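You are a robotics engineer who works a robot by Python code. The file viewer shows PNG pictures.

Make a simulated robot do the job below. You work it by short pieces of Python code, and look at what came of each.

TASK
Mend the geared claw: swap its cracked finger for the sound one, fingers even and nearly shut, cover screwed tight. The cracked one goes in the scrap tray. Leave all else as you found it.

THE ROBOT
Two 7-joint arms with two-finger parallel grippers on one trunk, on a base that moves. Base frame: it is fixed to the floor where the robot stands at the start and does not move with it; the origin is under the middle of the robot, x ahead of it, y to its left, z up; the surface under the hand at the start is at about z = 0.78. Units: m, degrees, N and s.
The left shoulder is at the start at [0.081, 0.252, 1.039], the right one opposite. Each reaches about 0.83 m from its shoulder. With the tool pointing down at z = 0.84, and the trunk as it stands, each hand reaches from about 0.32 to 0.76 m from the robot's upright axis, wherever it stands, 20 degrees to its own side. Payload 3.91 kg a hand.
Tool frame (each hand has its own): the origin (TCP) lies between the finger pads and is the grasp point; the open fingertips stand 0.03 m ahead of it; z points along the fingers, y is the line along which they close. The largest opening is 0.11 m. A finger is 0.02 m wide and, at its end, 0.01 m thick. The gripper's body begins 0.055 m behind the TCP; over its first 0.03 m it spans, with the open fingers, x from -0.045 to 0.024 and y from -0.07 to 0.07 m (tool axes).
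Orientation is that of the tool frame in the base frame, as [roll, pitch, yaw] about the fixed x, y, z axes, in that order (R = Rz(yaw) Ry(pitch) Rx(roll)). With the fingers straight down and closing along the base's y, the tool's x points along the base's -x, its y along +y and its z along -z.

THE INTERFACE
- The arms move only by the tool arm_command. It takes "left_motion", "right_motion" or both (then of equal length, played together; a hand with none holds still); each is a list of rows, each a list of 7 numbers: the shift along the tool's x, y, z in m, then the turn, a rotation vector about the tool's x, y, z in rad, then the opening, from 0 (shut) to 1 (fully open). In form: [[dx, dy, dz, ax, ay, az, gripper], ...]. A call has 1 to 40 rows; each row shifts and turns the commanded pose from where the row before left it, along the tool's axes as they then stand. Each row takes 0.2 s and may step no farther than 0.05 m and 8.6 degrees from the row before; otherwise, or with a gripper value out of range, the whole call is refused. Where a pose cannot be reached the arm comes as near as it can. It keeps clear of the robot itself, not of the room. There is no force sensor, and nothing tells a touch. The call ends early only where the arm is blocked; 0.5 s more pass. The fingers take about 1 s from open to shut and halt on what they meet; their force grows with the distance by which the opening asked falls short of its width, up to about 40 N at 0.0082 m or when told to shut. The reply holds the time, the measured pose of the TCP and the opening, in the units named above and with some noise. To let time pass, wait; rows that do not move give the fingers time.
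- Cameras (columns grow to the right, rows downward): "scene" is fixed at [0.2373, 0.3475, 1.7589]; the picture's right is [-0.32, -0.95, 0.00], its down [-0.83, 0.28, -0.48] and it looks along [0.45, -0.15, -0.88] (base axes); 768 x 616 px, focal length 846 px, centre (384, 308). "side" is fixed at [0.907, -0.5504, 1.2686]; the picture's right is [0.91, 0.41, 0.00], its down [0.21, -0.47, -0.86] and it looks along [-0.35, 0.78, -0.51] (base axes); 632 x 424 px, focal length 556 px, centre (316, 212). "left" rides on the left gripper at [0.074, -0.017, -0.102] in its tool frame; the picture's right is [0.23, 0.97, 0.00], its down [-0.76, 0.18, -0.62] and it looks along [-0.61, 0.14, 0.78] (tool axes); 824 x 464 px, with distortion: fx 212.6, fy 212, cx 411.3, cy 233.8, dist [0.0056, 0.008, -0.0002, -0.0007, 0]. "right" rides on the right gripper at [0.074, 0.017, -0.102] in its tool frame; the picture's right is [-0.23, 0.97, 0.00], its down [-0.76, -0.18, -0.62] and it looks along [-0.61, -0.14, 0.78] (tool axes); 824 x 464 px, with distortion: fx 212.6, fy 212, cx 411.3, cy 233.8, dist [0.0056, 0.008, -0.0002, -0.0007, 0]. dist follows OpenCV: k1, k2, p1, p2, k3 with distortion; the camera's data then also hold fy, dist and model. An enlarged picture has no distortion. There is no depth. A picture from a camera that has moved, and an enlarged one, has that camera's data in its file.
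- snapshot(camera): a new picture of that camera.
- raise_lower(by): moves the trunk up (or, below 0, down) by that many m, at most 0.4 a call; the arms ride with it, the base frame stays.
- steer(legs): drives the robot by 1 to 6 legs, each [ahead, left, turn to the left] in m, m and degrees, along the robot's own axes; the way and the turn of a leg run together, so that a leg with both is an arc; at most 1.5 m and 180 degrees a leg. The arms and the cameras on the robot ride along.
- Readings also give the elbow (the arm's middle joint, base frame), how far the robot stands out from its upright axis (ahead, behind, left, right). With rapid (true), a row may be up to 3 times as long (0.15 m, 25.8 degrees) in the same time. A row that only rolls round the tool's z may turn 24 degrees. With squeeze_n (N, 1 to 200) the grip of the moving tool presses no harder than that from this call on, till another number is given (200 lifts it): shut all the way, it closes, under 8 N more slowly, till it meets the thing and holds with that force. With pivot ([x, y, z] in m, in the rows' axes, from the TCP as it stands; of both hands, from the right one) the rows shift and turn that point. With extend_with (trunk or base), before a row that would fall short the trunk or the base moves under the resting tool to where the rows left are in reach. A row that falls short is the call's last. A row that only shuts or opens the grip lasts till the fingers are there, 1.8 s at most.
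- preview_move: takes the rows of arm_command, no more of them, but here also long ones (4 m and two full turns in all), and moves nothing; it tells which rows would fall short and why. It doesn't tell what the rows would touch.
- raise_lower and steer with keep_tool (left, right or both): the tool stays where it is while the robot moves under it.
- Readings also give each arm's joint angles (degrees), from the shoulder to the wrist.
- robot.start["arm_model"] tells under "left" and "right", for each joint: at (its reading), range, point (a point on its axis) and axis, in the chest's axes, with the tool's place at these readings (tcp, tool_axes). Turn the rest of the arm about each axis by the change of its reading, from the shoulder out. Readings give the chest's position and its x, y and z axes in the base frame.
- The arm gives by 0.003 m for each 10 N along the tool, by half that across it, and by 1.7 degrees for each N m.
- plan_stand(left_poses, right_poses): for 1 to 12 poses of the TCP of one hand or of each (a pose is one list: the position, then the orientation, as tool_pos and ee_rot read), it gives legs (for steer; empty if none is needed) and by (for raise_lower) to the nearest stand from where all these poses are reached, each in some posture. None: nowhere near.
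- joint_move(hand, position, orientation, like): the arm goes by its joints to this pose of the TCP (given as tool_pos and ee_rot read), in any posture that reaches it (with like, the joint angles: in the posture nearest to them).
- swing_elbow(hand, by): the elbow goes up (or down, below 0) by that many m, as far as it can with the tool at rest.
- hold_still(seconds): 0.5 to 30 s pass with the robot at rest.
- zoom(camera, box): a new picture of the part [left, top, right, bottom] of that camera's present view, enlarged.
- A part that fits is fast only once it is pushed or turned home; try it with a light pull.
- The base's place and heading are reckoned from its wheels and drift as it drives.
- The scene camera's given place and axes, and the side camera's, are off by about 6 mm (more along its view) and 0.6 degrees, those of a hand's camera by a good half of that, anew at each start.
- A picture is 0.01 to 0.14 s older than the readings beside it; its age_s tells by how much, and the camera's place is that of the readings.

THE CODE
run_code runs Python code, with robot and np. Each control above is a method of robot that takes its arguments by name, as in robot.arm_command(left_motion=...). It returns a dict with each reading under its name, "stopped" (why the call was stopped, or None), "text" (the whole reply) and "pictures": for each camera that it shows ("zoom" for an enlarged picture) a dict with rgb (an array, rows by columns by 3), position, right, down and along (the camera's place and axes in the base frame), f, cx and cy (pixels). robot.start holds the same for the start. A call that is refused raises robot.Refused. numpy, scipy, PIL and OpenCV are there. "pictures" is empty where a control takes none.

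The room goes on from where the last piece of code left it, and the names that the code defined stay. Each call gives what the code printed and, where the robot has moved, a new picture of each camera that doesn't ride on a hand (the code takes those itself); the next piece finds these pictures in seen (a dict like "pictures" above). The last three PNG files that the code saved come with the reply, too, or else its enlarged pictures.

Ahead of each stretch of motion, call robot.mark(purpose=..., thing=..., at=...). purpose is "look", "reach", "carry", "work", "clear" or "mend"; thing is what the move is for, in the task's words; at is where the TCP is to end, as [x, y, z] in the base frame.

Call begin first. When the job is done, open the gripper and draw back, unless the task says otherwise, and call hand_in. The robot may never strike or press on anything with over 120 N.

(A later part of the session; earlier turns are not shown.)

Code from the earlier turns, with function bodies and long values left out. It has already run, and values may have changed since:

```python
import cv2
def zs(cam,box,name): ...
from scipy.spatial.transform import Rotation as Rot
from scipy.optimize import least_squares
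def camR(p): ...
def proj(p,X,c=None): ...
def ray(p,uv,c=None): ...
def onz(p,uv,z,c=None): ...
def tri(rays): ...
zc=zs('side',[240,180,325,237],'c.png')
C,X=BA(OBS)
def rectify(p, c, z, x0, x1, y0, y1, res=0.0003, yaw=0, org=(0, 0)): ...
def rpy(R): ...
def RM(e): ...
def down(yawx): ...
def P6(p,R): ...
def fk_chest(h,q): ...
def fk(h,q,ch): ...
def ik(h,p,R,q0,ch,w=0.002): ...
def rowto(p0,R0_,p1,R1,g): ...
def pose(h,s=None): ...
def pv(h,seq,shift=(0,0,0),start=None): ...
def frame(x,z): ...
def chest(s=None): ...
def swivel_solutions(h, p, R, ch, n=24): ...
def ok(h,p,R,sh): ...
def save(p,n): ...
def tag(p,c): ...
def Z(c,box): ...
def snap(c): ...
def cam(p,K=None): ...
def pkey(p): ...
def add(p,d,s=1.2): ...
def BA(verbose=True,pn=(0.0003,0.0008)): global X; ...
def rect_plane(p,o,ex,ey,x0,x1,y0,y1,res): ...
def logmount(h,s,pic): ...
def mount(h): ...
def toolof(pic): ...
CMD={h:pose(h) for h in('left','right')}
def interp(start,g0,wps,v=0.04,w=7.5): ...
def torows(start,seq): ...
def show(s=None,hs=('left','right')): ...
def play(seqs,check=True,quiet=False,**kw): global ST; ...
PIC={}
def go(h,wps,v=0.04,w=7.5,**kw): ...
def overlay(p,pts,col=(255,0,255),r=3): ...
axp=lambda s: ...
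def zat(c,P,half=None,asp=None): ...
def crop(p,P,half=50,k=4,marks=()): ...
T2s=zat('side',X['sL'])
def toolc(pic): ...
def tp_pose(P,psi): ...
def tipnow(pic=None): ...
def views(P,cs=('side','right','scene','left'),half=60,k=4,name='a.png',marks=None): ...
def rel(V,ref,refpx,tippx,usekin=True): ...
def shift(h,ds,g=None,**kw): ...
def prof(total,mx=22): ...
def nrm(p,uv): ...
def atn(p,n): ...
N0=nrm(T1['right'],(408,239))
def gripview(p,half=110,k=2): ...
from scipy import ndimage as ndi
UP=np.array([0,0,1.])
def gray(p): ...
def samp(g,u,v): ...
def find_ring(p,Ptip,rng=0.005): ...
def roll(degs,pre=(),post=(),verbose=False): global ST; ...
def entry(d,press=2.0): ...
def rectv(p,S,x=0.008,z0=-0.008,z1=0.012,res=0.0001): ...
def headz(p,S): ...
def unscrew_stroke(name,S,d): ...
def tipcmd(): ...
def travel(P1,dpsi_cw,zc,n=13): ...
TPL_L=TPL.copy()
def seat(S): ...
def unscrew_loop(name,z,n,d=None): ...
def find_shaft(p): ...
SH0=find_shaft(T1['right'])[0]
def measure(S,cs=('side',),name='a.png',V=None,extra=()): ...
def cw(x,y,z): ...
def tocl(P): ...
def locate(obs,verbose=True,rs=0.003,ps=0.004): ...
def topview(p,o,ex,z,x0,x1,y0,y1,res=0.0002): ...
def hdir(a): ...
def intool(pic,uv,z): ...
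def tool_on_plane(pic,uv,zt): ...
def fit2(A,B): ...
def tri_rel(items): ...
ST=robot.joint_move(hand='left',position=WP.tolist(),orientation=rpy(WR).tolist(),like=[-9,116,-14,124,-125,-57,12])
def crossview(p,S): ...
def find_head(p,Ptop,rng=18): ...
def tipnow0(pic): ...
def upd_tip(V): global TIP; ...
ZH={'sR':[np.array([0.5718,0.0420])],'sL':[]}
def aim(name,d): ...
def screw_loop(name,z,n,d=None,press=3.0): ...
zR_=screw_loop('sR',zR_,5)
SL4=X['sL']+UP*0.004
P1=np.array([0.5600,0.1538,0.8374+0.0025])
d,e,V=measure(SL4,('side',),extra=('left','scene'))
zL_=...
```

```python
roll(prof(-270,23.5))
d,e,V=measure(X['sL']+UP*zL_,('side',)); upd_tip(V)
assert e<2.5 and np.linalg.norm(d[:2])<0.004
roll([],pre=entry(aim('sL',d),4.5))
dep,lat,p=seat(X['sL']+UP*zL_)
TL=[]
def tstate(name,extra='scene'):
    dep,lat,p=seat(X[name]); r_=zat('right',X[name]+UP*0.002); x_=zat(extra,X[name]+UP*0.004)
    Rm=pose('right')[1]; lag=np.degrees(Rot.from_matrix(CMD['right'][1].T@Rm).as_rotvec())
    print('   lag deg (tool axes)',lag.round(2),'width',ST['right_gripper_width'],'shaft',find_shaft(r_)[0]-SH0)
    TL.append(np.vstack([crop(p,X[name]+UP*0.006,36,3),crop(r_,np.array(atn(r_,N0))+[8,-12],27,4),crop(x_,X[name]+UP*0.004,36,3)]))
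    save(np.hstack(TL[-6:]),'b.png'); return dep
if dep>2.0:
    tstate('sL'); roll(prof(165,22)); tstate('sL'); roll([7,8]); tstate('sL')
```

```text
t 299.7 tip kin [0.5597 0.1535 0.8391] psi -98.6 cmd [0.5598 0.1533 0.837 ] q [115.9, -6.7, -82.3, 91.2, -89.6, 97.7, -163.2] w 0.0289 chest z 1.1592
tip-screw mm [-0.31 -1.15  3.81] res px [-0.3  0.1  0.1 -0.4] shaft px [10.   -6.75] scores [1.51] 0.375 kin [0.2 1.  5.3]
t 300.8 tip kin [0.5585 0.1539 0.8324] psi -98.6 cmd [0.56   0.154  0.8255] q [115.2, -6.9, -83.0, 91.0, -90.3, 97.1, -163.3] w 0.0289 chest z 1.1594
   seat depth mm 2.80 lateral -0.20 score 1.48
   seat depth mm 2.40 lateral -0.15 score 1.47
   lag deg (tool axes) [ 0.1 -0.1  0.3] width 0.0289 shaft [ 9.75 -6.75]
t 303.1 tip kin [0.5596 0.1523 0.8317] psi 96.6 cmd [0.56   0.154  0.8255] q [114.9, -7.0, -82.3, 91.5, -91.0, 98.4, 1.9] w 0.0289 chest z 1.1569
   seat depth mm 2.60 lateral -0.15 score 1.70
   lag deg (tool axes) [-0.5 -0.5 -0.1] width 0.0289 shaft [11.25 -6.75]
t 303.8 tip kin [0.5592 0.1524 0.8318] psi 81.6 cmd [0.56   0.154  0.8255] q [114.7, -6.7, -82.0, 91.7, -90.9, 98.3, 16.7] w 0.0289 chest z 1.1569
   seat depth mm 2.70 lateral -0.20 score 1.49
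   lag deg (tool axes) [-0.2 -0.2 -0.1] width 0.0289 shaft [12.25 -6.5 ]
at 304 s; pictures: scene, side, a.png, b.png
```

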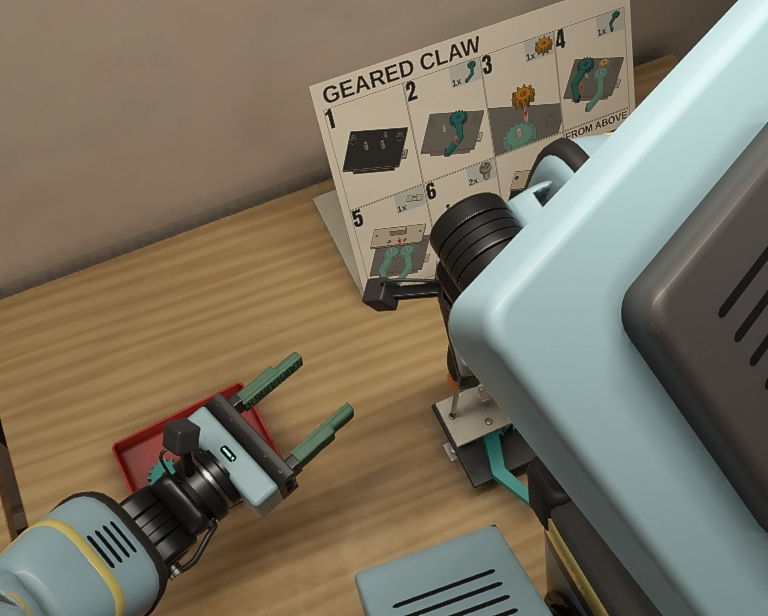

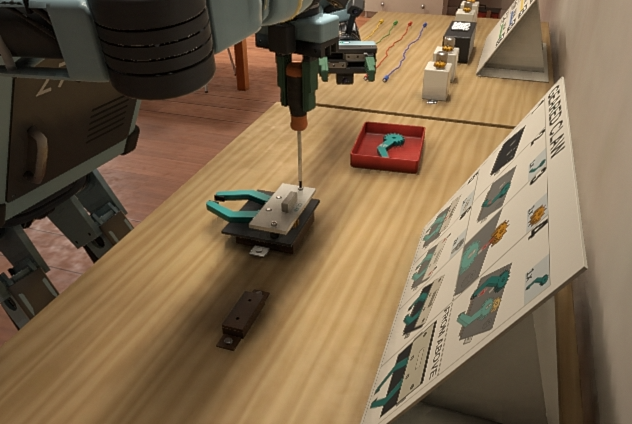

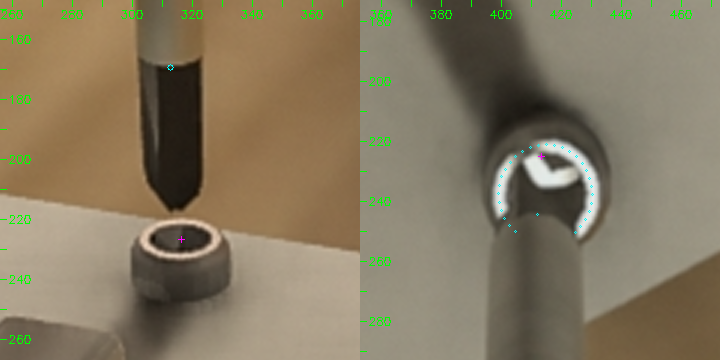

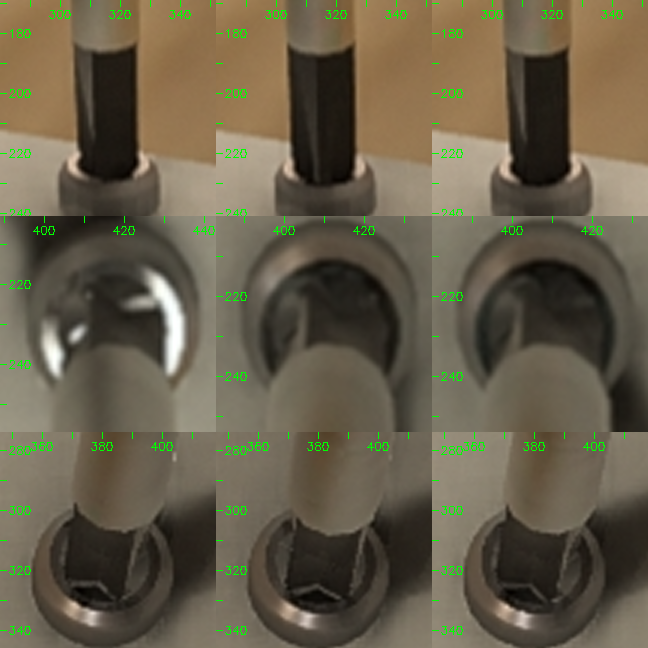

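```python
for i in range(3):
    roll([6,6]); dep=tstate('sL')
    lag=np.degrees(Rot.from_matrix(CMD['right'][1].T@pose('right')[1]).as_rotvec())[2]
    if dep<2.2 or lag<-0.7 or ST['right_gripper_width']>0.0293: break
```

```text
t 304.8 tip kin [0.5599 0.1522 0.8313] psi 69.5 cmd [0.56   0.154  0.8255] q [114.8, -6.8, -82.1, 92.0, -91.2, 98.3, 29.2] w 0.0289 chest z 1.1569
   seat depth mm 2.70 lateral -0.30 score 1.44
   lag deg (tool axes) [-0.5  0.  -0.1] width 0.0289 shaft [10.25 -6.75]
t 305.5 tip kin [0.5605 0.1521 0.832 ] psi 57.7 cmd [0.56   0.154  0.8255] q [114.7, -7.2, -82.1, 91.2, -90.9, 98.6, 40.8] w 0.0289 chest z 1.157
   seat depth mm 2.70 lateral 0.10 score 1.43
   lag deg (tool axes) [-0.5 -0.3 -0.1] width 0.0289 shaft [10.5 -6.5]
t 306.4 tip kin [0.56   0.1528 0.8316] psi 45.5 cmd [0.56   0.154  0.8255] q [114.5, -6.7, -81.9, 91.9, -91.1, 98.4, 52.9] w 0.0289 chest z 1.1569
   seat depth mm 2.70 lateral -0.10 score 1.40
   lag deg (tool axes) [-0.2  0.2 -0.1] width 0.0289 shaft [10.5 -6.5]
at 306 s; pictures: scene, side, b.png
```

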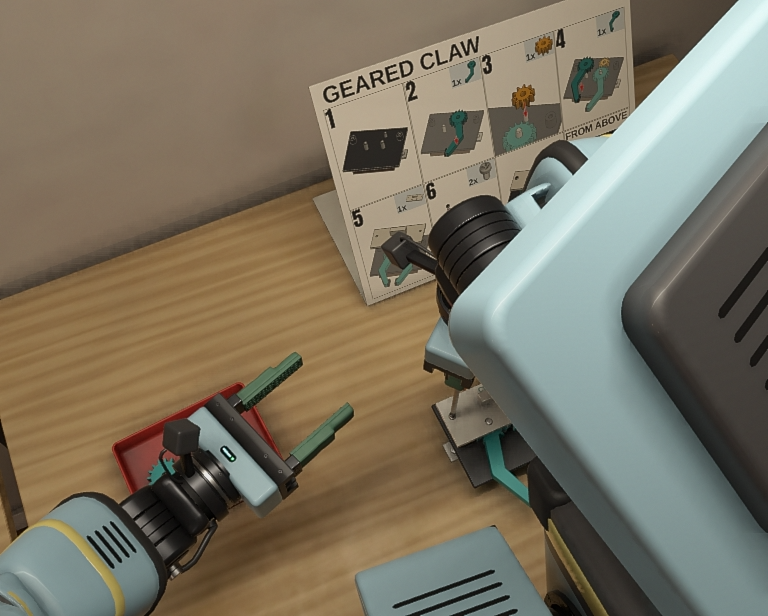

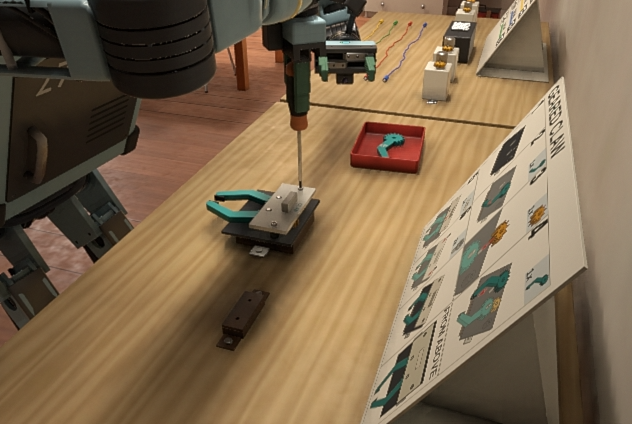

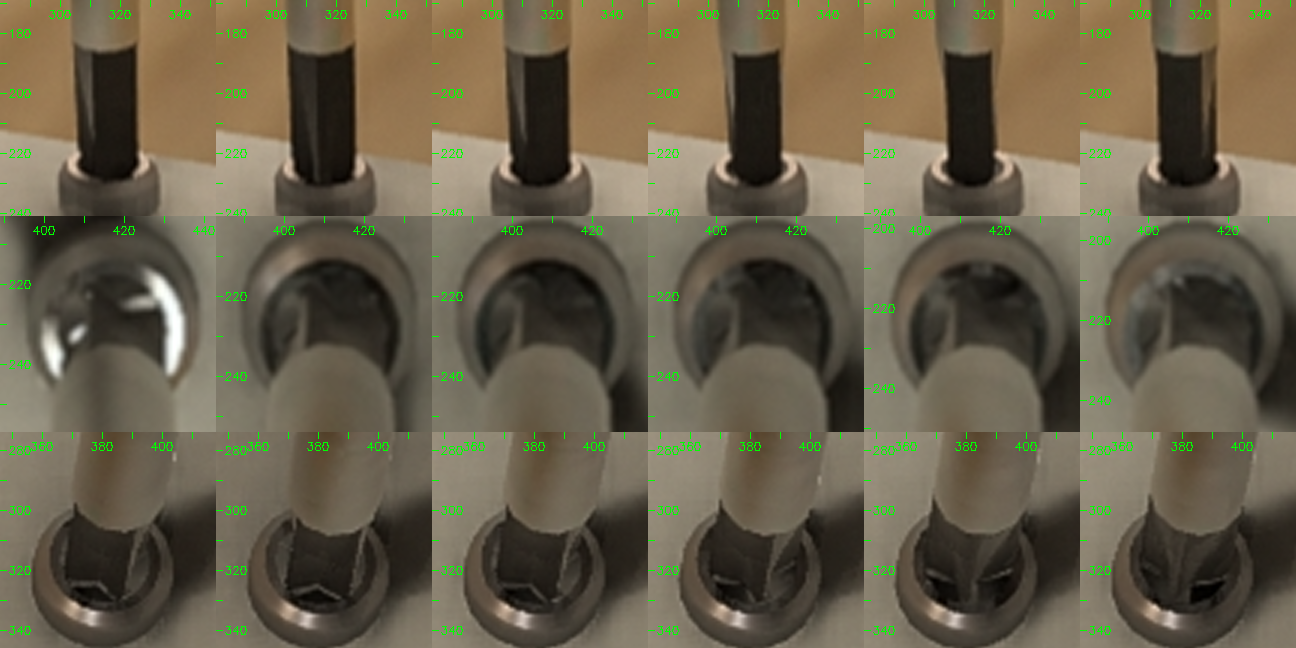

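```python
def gam(im,g=0.55,k=1.25): return np.clip((im/255.)**g*255*k-30,0,255).astype(np.uint8)
def bigs(name,cs=('scene','right','left')):
    ims=[]
    for c in cs:
        p=zat(c,X[name]); acc=p['rgb'].astype(np.float32)
        for i in range(3): acc+=zat(c,X[name])['rgb']
        p=dict(p); p['rgb']=(acc/4).astype(np.uint8); ims.append(gam(crop(p,X[name],25,8)))
    return np.hstack(ims)
B1=bigs('sL'); save(B1,'a.png')
save(gam(cv2.resize(np.hstack([t[432:] for t in TL]),None,fx=1.2,fy=1.2)),'b.png')
```

```text
at 306 s; pictures: a.png, b.png
```

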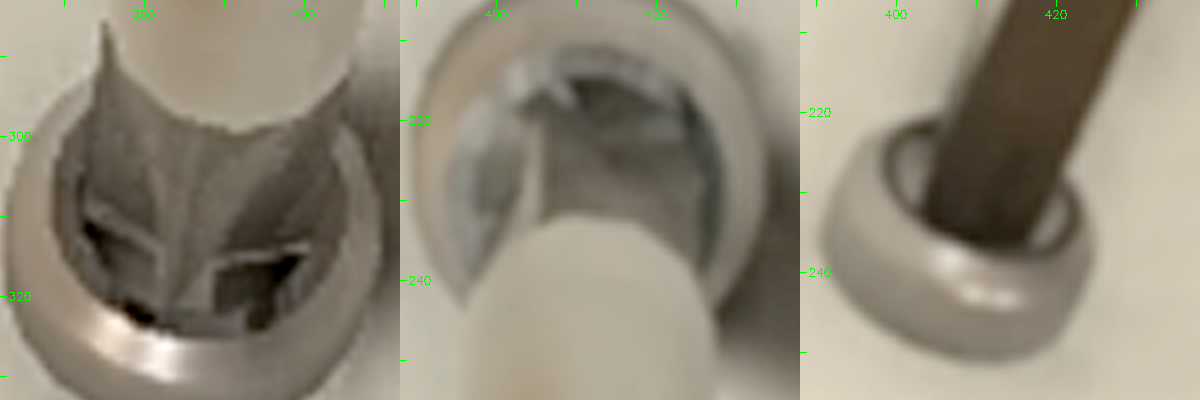

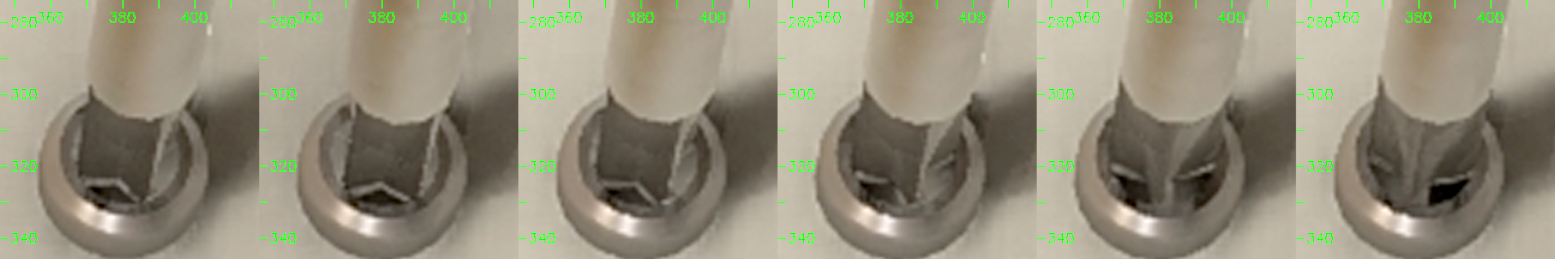

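```python
BB=[B1[:,:800]]
for i in range(3):
    roll([7.5,7.5]); dep=tstate('sL'); BB.append(bigs('sL',('scene','right')))
    lag=np.degrees(Rot.from_matrix(CMD['right'][1].T@pose('right')[1]).as_rotvec())[2]
    if dep<2.2 or lag<-0.7 or ST['right_gripper_width']>0.0293: break
save(np.hstack([np.vstack([b[:,:400],b[:,400:]]) for b in BB[1:]]),'b.png')
```

```text
t 307.3 tip kin [0.5594 0.1538 0.8318] psi 30.7 cmd [0.56   0.154  0.8255] q [114.4, -6.6, -81.8, 92.0, -91.2, 98.3, 67.8] w 0.0289 chest z 1.1569
   seat depth mm 2.80 lateral -0.15 score 1.67
   lag deg (tool axes) [-0.1  0.4 -0.3] width 0.0289 shaft [10.75 -6.5 ]
t 308.0 tip kin [0.5588 0.1521 0.8313] psi 15.9 cmd [0.56   0.154  0.8255] q [114.5, -7.1, -81.8, 91.5, -91.2, 98.7, 82.8] w 0.0289 chest z 1.1569
   seat depth mm 2.70 lateral -0.15 score 1.72
   lag deg (tool axes) [-0.5  0.2 -0.3] width 0.0289 shaft [10.25 -6.5 ]
t 308.8 tip kin [0.5582 0.1532 0.8315] psi 0.9 cmd [0.56   0.154  0.8255] q [114.5, -7.4, -81.8, 91.1, -91.3, 98.9, 97.6] w 0.0289 chest z 1.1569
   seat depth mm 2.70 lateral -0.10 score 1.70
   lag deg (tool axes) [-0.6  0.4 -0.3] width 0.0289 shaft [10.5  -6.75]
at 309 s; pictures: scene, side, b.png
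```

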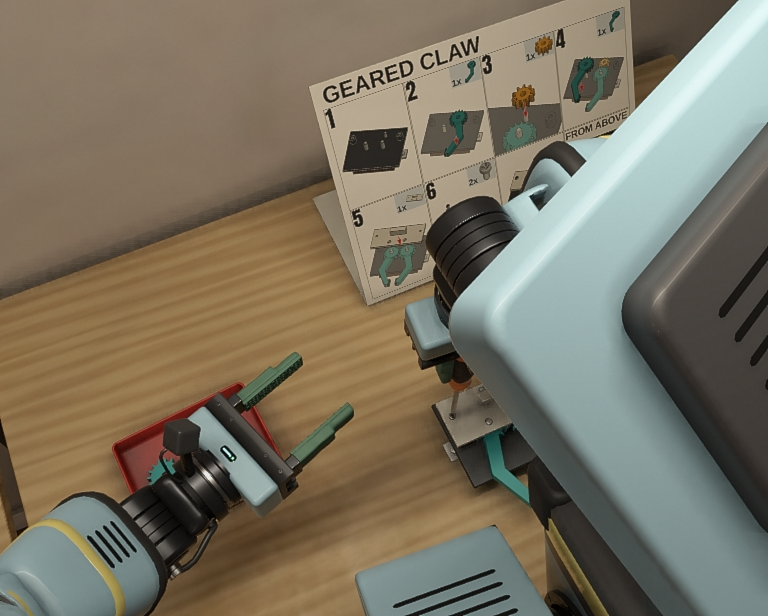

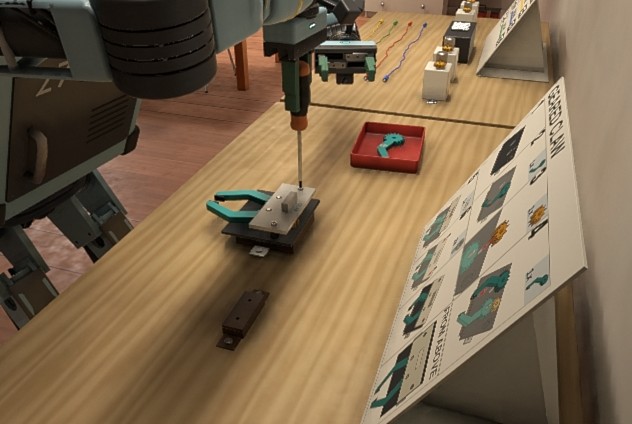

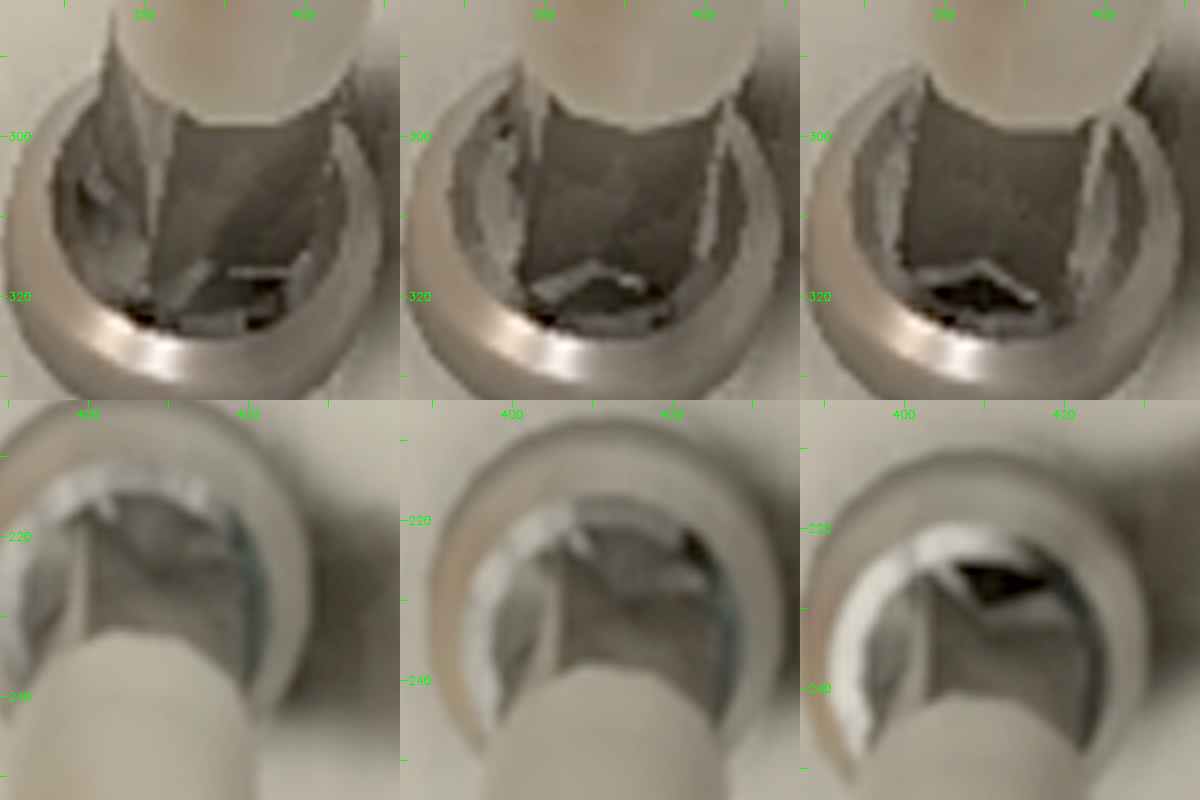

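```python
BB=[]
for i in range(3):
    roll([7.5,7.5]); dep=tstate('sL'); BB.append(bigs('sL',('scene','right')))
    lag=np.degrees(Rot.from_matrix(CMD['right'][1].T@pose('right')[1]).as_rotvec())[2]
    if dep<2.2 or lag<-0.8 or ST['right_gripper_width']>0.0293: break
save(np.hstack([np.vstack([b[:,:400],b[:,400:]]) for b in BB]),'b.png')
```

```text
t 309.5 tip kin [0.5591 0.1532 0.8314] psi -14.1 cmd [0.56   0.154  0.8255] q [114.2, -7.2, -81.6, 91.0, -91.2, 98.9, 112.2] w 0.0289 chest z 1.1569
   seat depth mm 2.70 lateral -0.15 score 1.46
   lag deg (tool axes) [-0.3  0.1 -0.5] width 0.0289 shaft [10.   -6.75]
t 310.4 tip kin [0.559  0.1538 0.8323] psi -29.1 cmd [0.56   0.154  0.8255] q [114.2, -7.4, -81.6, 90.9, -91.4, 99.0, 127.4] w 0.0289 chest z 1.157
   seat depth mm 2.70 lateral 0.00 score 1.45
   lag deg (tool axes) [-0.3  0.4 -0.4] width 0.0289 shaft [10.   -6.75]
t 311.2 tip kin [0.5594 0.1545 0.8317] psi -44.0 cmd [0.56   0.154  0.8255] q [114.0, -7.4, -81.4, 90.4, -91.2, 99.1, 141.9] w 0.0289 chest z 1.1569
   seat depth mm 2.80 lateral 0.00 score 1.45
   lag deg (tool axes) [-0.3  0.  -0.3] width 0.0289 shaft [ 9.75 -6.75]
at 311 s; pictures: scene, side, b.png
```

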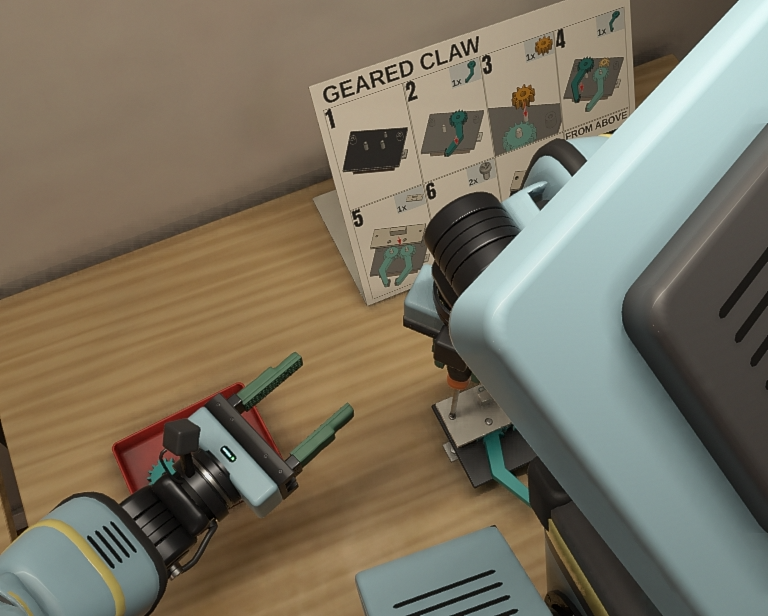

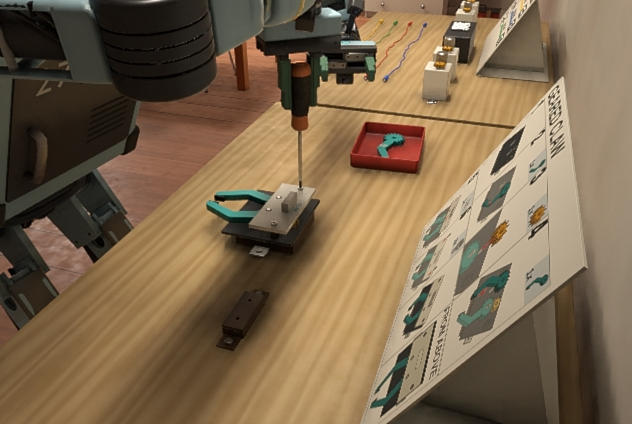

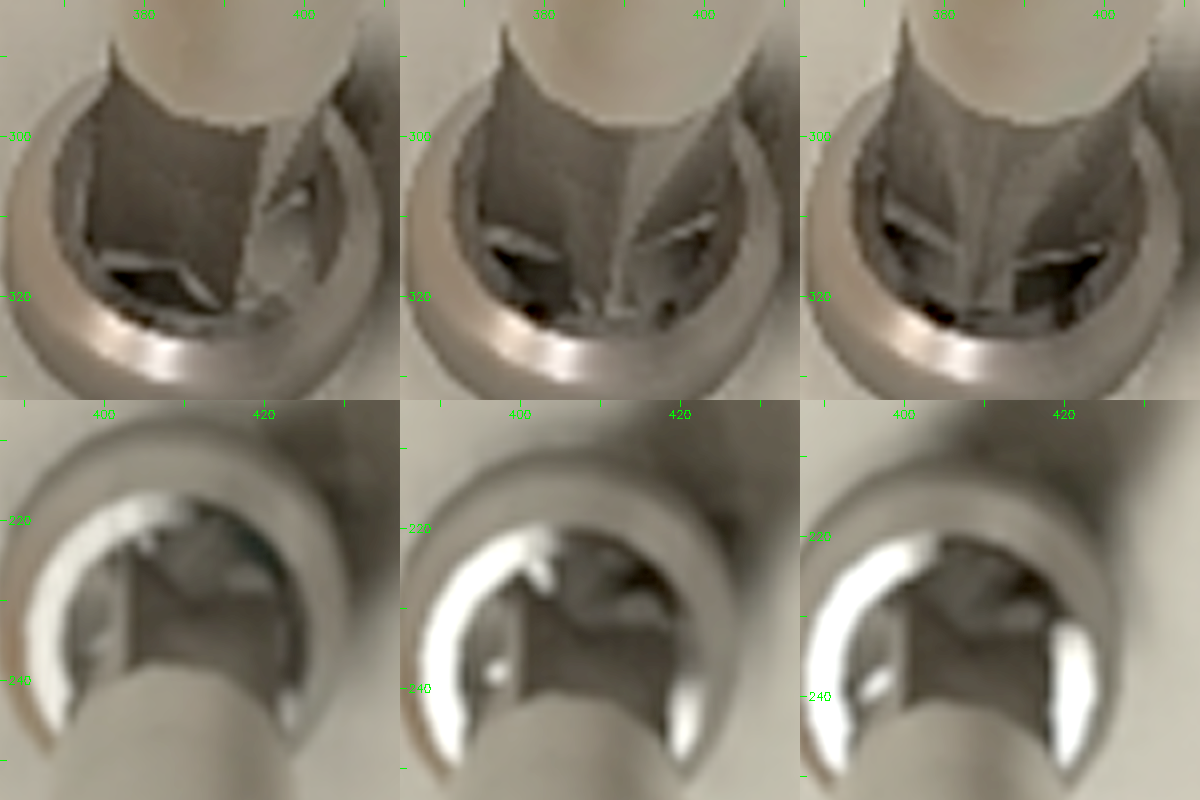

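```python
def subshift(a,b,mask):
    a=a.astype(np.float32).mean(2); b=b.astype(np.float32).mean(2); best=[]
    ss=np.arange(-6,6.01,0.1)
    for s in ss:
        bb=ndi.shift(b,(-s,0),order=1,mode='nearest'); x=a[mask]-a[mask].mean(); y=bb[mask]-bb[mask].mean(); best.append(x@y/np.linalg.norm(x)/np.linalg.norm(y))
    return ss[int(np.argmax(best))],max(best)
m=np.zeros((216,216),bool); m[150:205,58:80]=True; m[150:205,138:162]=True; m[183:205,58:162]=True
sc=3*3.25
print([round(subshift(TL[0][:216],t[:216],m)[0]/sc,3) for t in TL])
now=zat('side',X['sL']+UP*0.004)
a=rectv(T2s,X['sL'],0.008,-0.009,0.004,0.00004); b=rectv(now,X['sL'],0.008,-0.009,0.004,0.00004)
save(np.hstack([a,gam(b,0.8,1.35),]),'a.png')
save(np.vstack([zc['rgb'],Z('side',[240,180,325,237])['rgb']]),'b.png')
```

```text
[np.float64(-0.0), np.float64(0.39), np.float64(0.349), np.float64(0.369), np.float64(0.359), np.float64(0.359), np.float64(0.379), np.float64(0.503), np.float64(0.39), np.float64(0.421), np.float64(0.441), np.float64(0.379)]
at 311 s; pictures: a.png, b.png
```

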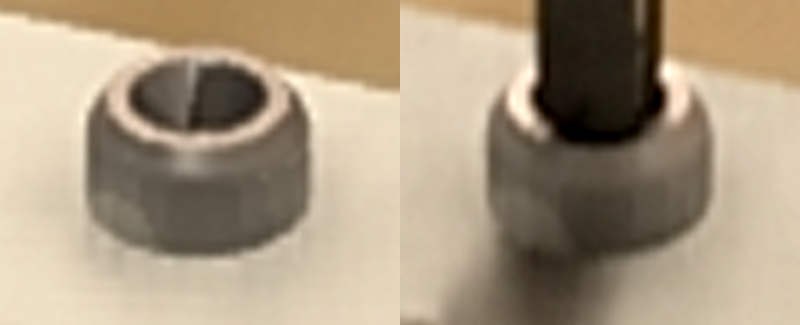

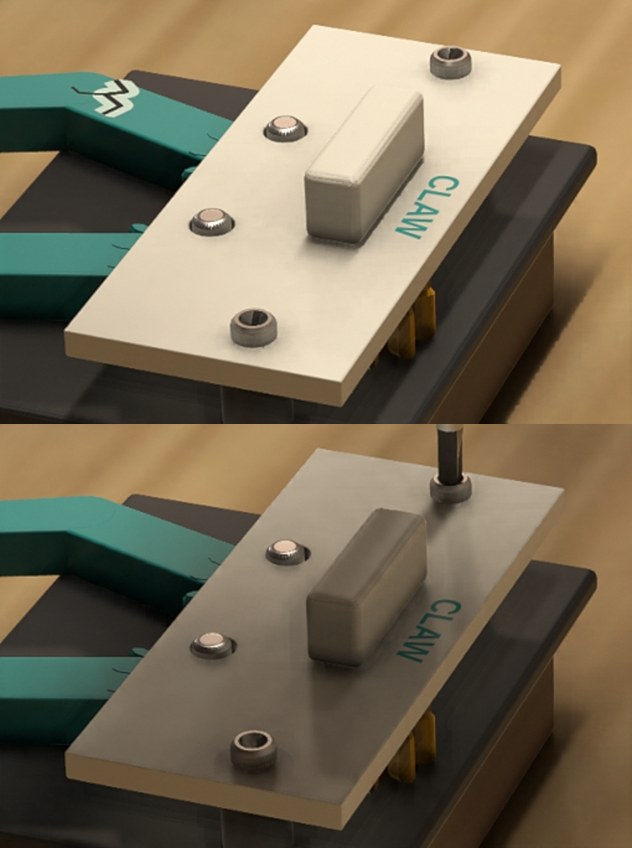

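```python
def yaw_by_cover(p=None):
    """heading error of the right camera, from the cover's long and short edges"""
    p=p or zat('right',cw(0.017,0.0,0.8293),half=130)
    g=ndi.gaussian_filter(gray(p),0.8); out=[]
    for a,b in(('cNL','cNR'),('cFL','cFR'),('cNL','cFL'),('cNR','cFR')):
        A,B=X[a].copy(),X[b].copy(); A[2]=B[2]=0.8293; u=(B-A)/np.linalg.norm(B-A); n=np.cross(UP,u); 
        if n@((A+B)/2-cw(0.017,0,0.8293))<0: n=-n
        ss=np.linspace(0.05,0.95,60); ts=np.arange(-0.004,0.004,0.00005); pts=[]
        for s in ss:
            uv=proj(p,A+(B-A)*s+ts[:,None]*n)
            if uv.min()<2 or uv[:,0].max()>820 or uv[:,1].max()>456: continue
            pr_=-np.gradient(ndi.gaussian_filter1d(samp(g,uv[:,0],uv[:,1]),2)); i=np.argmax(pr_)
            if pr_[i]>0.8: pts.append((s*np.linalg.norm(B-A),ts[i]))
        if len(pts)<15: out.append(None); continue
        pts=np.array(pts); r_=least_squares(lambda c:(c[0]+c[1]*pts[:,0]-pts[:,1])/1e-4,[np.median(pts[:,1]),0],loss='cauchy')
        sg=np.sign(np.cross(u,n)[2]); out.append((round(float(np.degrees(r_.x[1])*sg),3),int((np.abs(r_.fun)<1.5).sum())))
    R=toolof(p)[1]; psi=np.degrees(np.arctan2(R[1,0],R[0,0])); Rc=CMD['right'][1]; pc=np.degrees(np.arctan2(Rc[1,0],Rc[0,0]))
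    print('   pic psi %.2f cmd %.2f'%(psi,pc),'true-cmd by edges',[None if o is None else (round(psi-o[0]-pc,2),o[1]) for o in out]); return p
y0=yaw_by_cover()
roll([9,9]); dep=tstate('sL'); y1=yaw_by_cover(); Bq=bigs('sL',('scene','right'))
roll([],pre=[-4,-3,-4]); y2=yaw_by_cover()
m2=zat('side',X['sL']+UP*0.004); print(headz(m2,X['sL']))
save(np.vstack([Bq,bigs('sL',('scene','right'))]),'b.png'); save(y2,'a.png')
```

```text
pic psi -44.03 cmd -44.50 true-cmd by edges [(np.float64(0.91), 60), (np.float64(0.54), 50), (np.float64(0.61), 50), None]
t 311.9 tip kin [0.56   0.1537 0.832 ] psi -61.8 cmd [0.56   0.154  0.8255] q [114.0, -7.6, -81.4, 90.9, -91.8, 99.3, 160.2] w 0.0289 chest z 1.1569
   seat depth mm 2.80 lateral -0.10 score 1.70
   lag deg (tool axes) [ 0.2  0.6 -0.7] width 0.0289 shaft [ 9.75 -7.  ]
   pic psi -61.76 cmd -62.50 true-cmd by edges [(np.float64(1.35), 58), (np.float64(1.02), 53), (np.float64(0.97), 51), None]
t 312.9 tip kin [0.5591 0.155  0.8397] psi -62.5 cmd [0.56   0.154  0.8365] q [116.3, -7.1, -82.6, 91.2, -89.5, 97.3, 161.0] w 0.0289 chest z 1.1594
   pic psi -62.50 cmd -62.50 true-cmd by edges [(np.float64(0.7), 57), (np.float64(0.34), 53), (np.float64(0.34), 52), None]
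(-0.0001000000000000007, 0.0, 0.940281093120575)
at 313 s; pictures: scene, side, b.png, a.png
```

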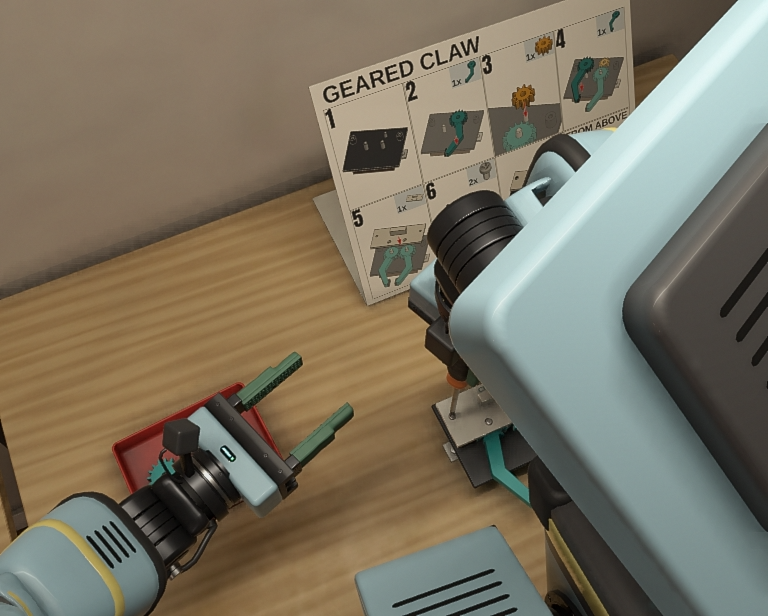

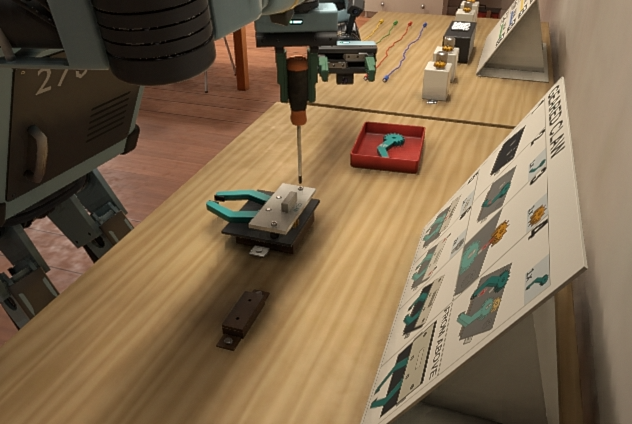

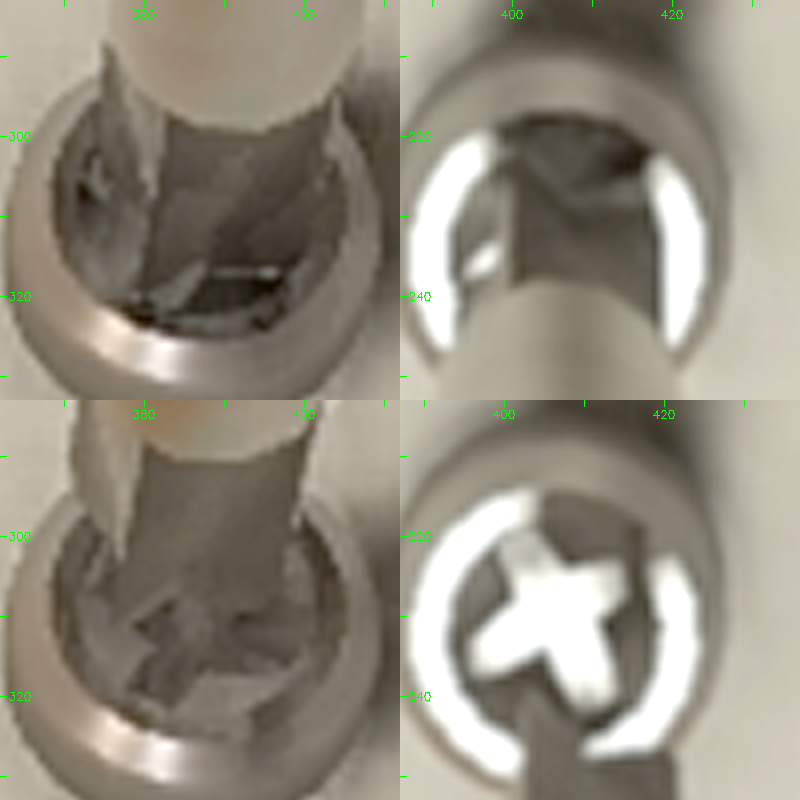

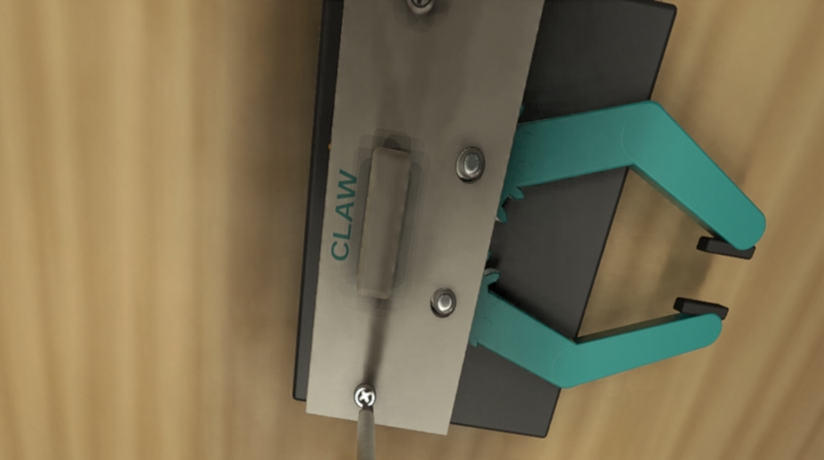

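```python
roll(prof(-180,23.5))
d,e,V=measure(X['sL'],('side',)); upd_tip(V)
def lagz():
    a=np.degrees(Rot.from_matrix(CMD['right'][1].T@pose('right')[1]).as_rotvec())[2]; b=np.degrees(Rot.from_matrix(CMD['right'][1].T@toolof(PIC['right'])[1]).as_rotvec())[2]; return -(a+b)/2
print('free lag',lagz())
```

```text
t 315.1 tip kin [0.56   0.1525 0.8388] psi 117.5 cmd [0.56   0.154  0.8365] q [115.9, -6.6, -82.4, 91.5, -89.6, 97.7, -19.2] w 0.0289 chest z 1.1593
tip-screw mm [ 0.3  -1.01  4.34] res px [-0.1 -0.  -0.1  0. ] shaft px [ 8.75 -7.  ] scores [1.71] 0.117 kin [ 0.4 -0.   5.4]
free lag 0.011399391859416784
at 315 s; pictures: scene, side, a.png
```

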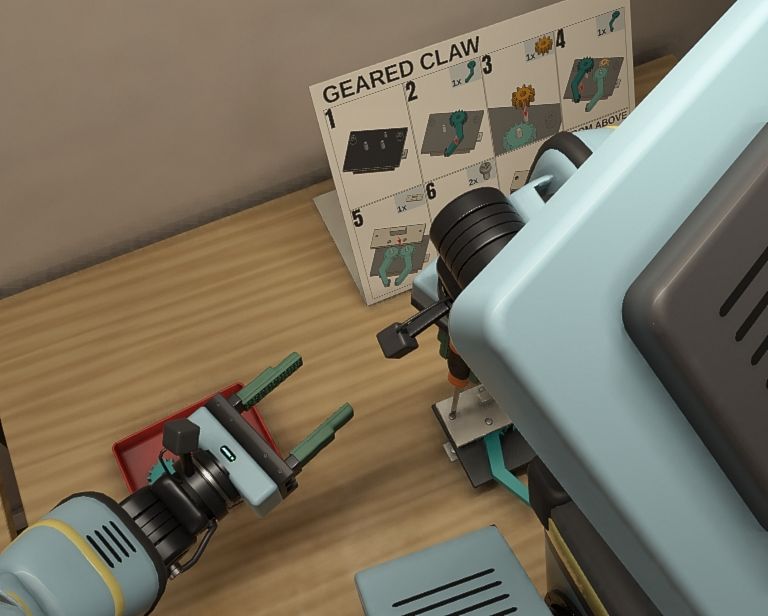

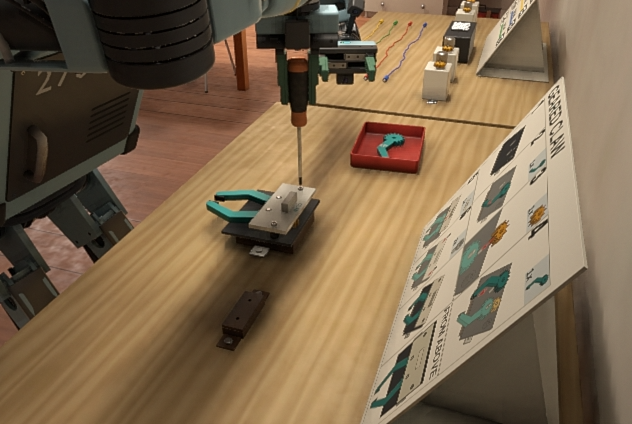

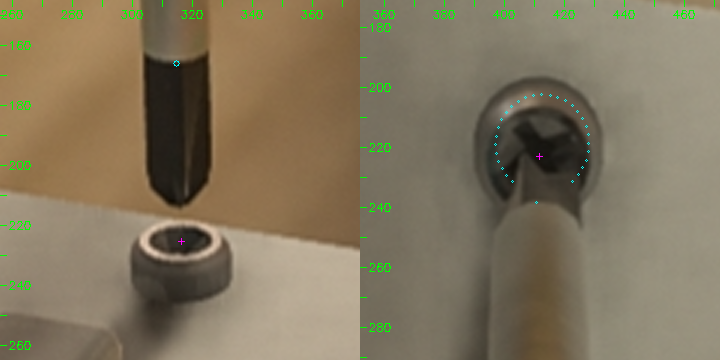

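```python
roll([],pre=entry(np.array([0.0001,-0.0003,0.0040]),5.5))
dep=tstate('sL'); print('lag',lagz()); BB=[]
if dep>2.2:
    for i in range(4):
        roll([5,5]); dep=tstate('sL'); BB.append(bigs('sL',('scene','right'))); print('LAG',round(lagz(),2))
        if dep<2.2 or lagz()>1.2 or ST['right_gripper_width']>0.0293: break
    save(np.hstack([np.vstack([b[:,:400],b[:,400:]]) for b in BB]),'b.png')
```

```text
t 316.1 tip kin [0.5611 0.1523 0.8312] psi 117.5 cmd [0.5596 0.1543 0.8238] q [115.3, -6.5, -83.0, 91.4, -90.2, 97.1, -19.5] w 0.0289 chest z 1.1582
   seat depth mm 2.40 lateral -0.10 score 1.71
   lag deg (tool axes) [-0.2 -0.3 -0.2] width 0.0289 shaft [ 8.75 -7.  ]
lag 0.08275545292644083
t 316.8 tip kin [0.5608 0.1518 0.832 ] psi 108.3 cmd [0.5596 0.1543 0.8238] q [115.4, -7.0, -83.1, 90.9, -90.1, 97.5, -10.2] w 0.0289 chest z 1.158
   seat depth mm 2.80 lateral -0.10 score 1.71
   lag deg (tool axes) [-0.1 -0.7 -0.8] width 0.0289 shaft [12.25 -6.5 ]
LAG 0.79
t 317.6 tip kin [0.5599 0.1522 0.8312] psi 98.0 cmd [0.5596 0.1543 0.8238] q [115.3, -6.6, -83.0, 91.5, -90.3, 97.2, 0.2] w 0.0289 chest z 1.158
   seat depth mm 2.80 lateral -0.15 score 1.72
   lag deg (tool axes) [-0.3 -0.1 -0.6] width 0.0289 shaft [11.5  -6.75]
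LAG 0.54
t 318.4 tip kin [0.559  0.1523 0.83  ] psi 88.1 cmd [0.5596 0.1543 0.8238] q [115.4, -6.7, -83.1, 91.9, -90.5, 97.3, 10.4] w 0.0289 chest z 1.1579
   seat depth mm 2.80 lateral -0.20 score 1.59
   lag deg (tool axes) [-0.6 -0.3 -0.7] width 0.0289 shaft [11.25 -6.75]
LAG 0.67
t 319.2 tip kin [0.5599 0.152  0.8311] psi 78.4 cmd [0.5596 0.1543 0.8238] q [115.2, -6.8, -82.9, 91.0, -90.1, 97.4, 19.5] w 0.0289 chest z 1.1579
   seat depth mm 2.80 lateral -0.15 score 1.46
   lag deg (tool axes) [-0.  -0.3 -0.9] width 0.0289 shaft [10.75 -6.75]
LAG 0.9
at 319 s; pictures: scene, side, b.png
```

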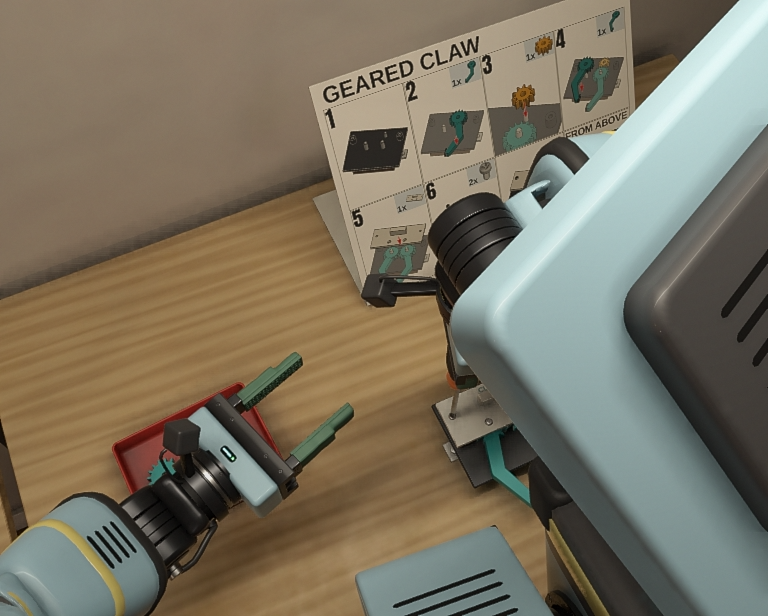

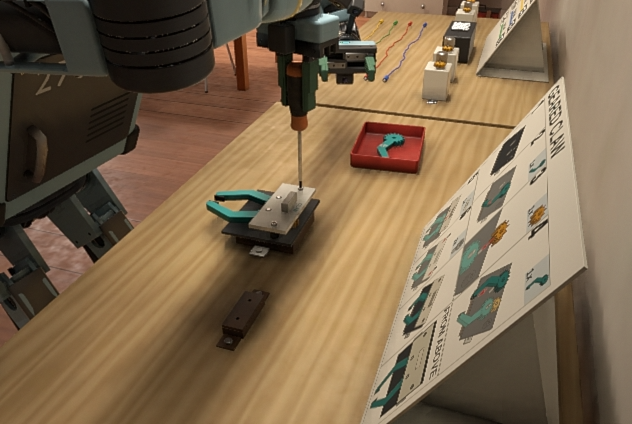

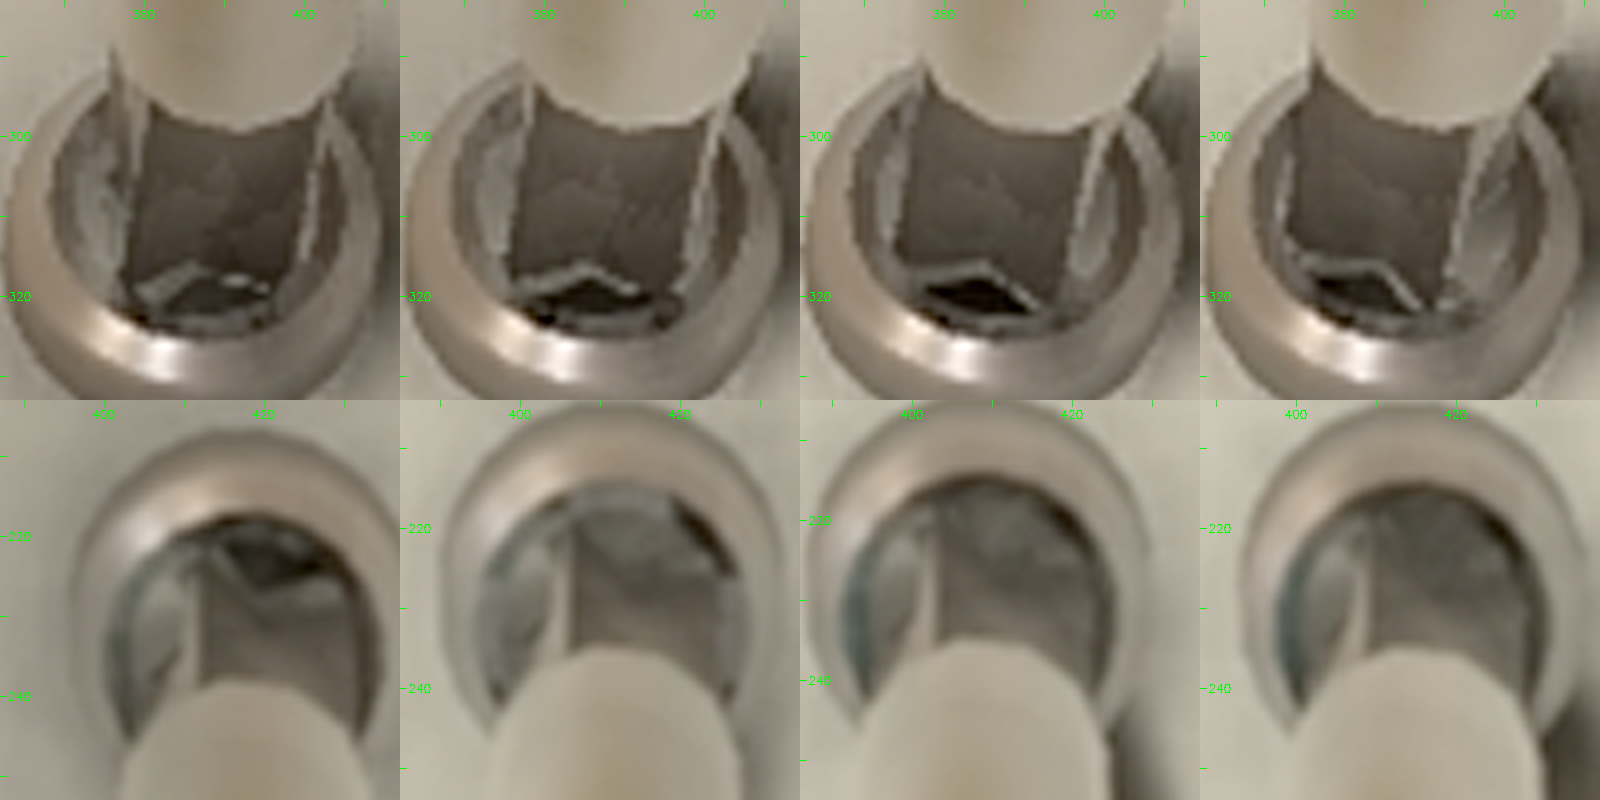

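```python
BB=[]
for i in range(3):
    roll([7.5,7.5]); dep=tstate('sL'); BB.append(bigs('sL',('scene','right'))); print('LAG',round(lagz(),2))
    if dep<2.4 or lagz()>1.15 or ST['right_gripper_width']>0.0292: break
save(np.hstack([np.vstack([b[:,:400],b[:,400:]]) for b in BB]),'b.png')
```

```text
t 319.9 tip kin [0.5591 0.1526 0.8318] psi 63.4 cmd [0.5596 0.1543 0.8238] q [115.2, -6.6, -82.9, 91.6, -90.3, 97.3, 34.9] w 0.0289 chest z 1.1579
   seat depth mm 2.80 lateral -0.10 score 1.47
   lag deg (tool axes) [-0.2  0.  -0.9] width 0.0289 shaft [10.75 -6.75]
LAG 0.88
t 320.7 tip kin [0.5602 0.1532 0.8316] psi 48.5 cmd [0.5596 0.1543 0.8238] q [115.3, -7.0, -83.0, 91.3, -90.3, 97.5, 49.8] w 0.0289 chest z 1.158
   seat depth mm 2.80 lateral -0.05 score 1.44
   lag deg (tool axes) [-0.5 -0.1 -1. ] width 0.0289 shaft [10.75 -6.5 ]
LAG 1.01
t 321.6 tip kin [0.5597 0.1535 0.8303] psi 33.2 cmd [0.5596 0.1543 0.8238] q [115.2, -6.9, -82.9, 91.2, -90.2, 97.5, 65.0] w 0.0289 chest z 1.1579
   seat depth mm 2.90 lateral -0.10 score 1.60
   lag deg (tool axes) [-0.4 -0.1 -0.7] width 0.0289 shaft [11.  -6.5]
LAG 0.7
at 322 s; pictures: scene, side, b.png
```

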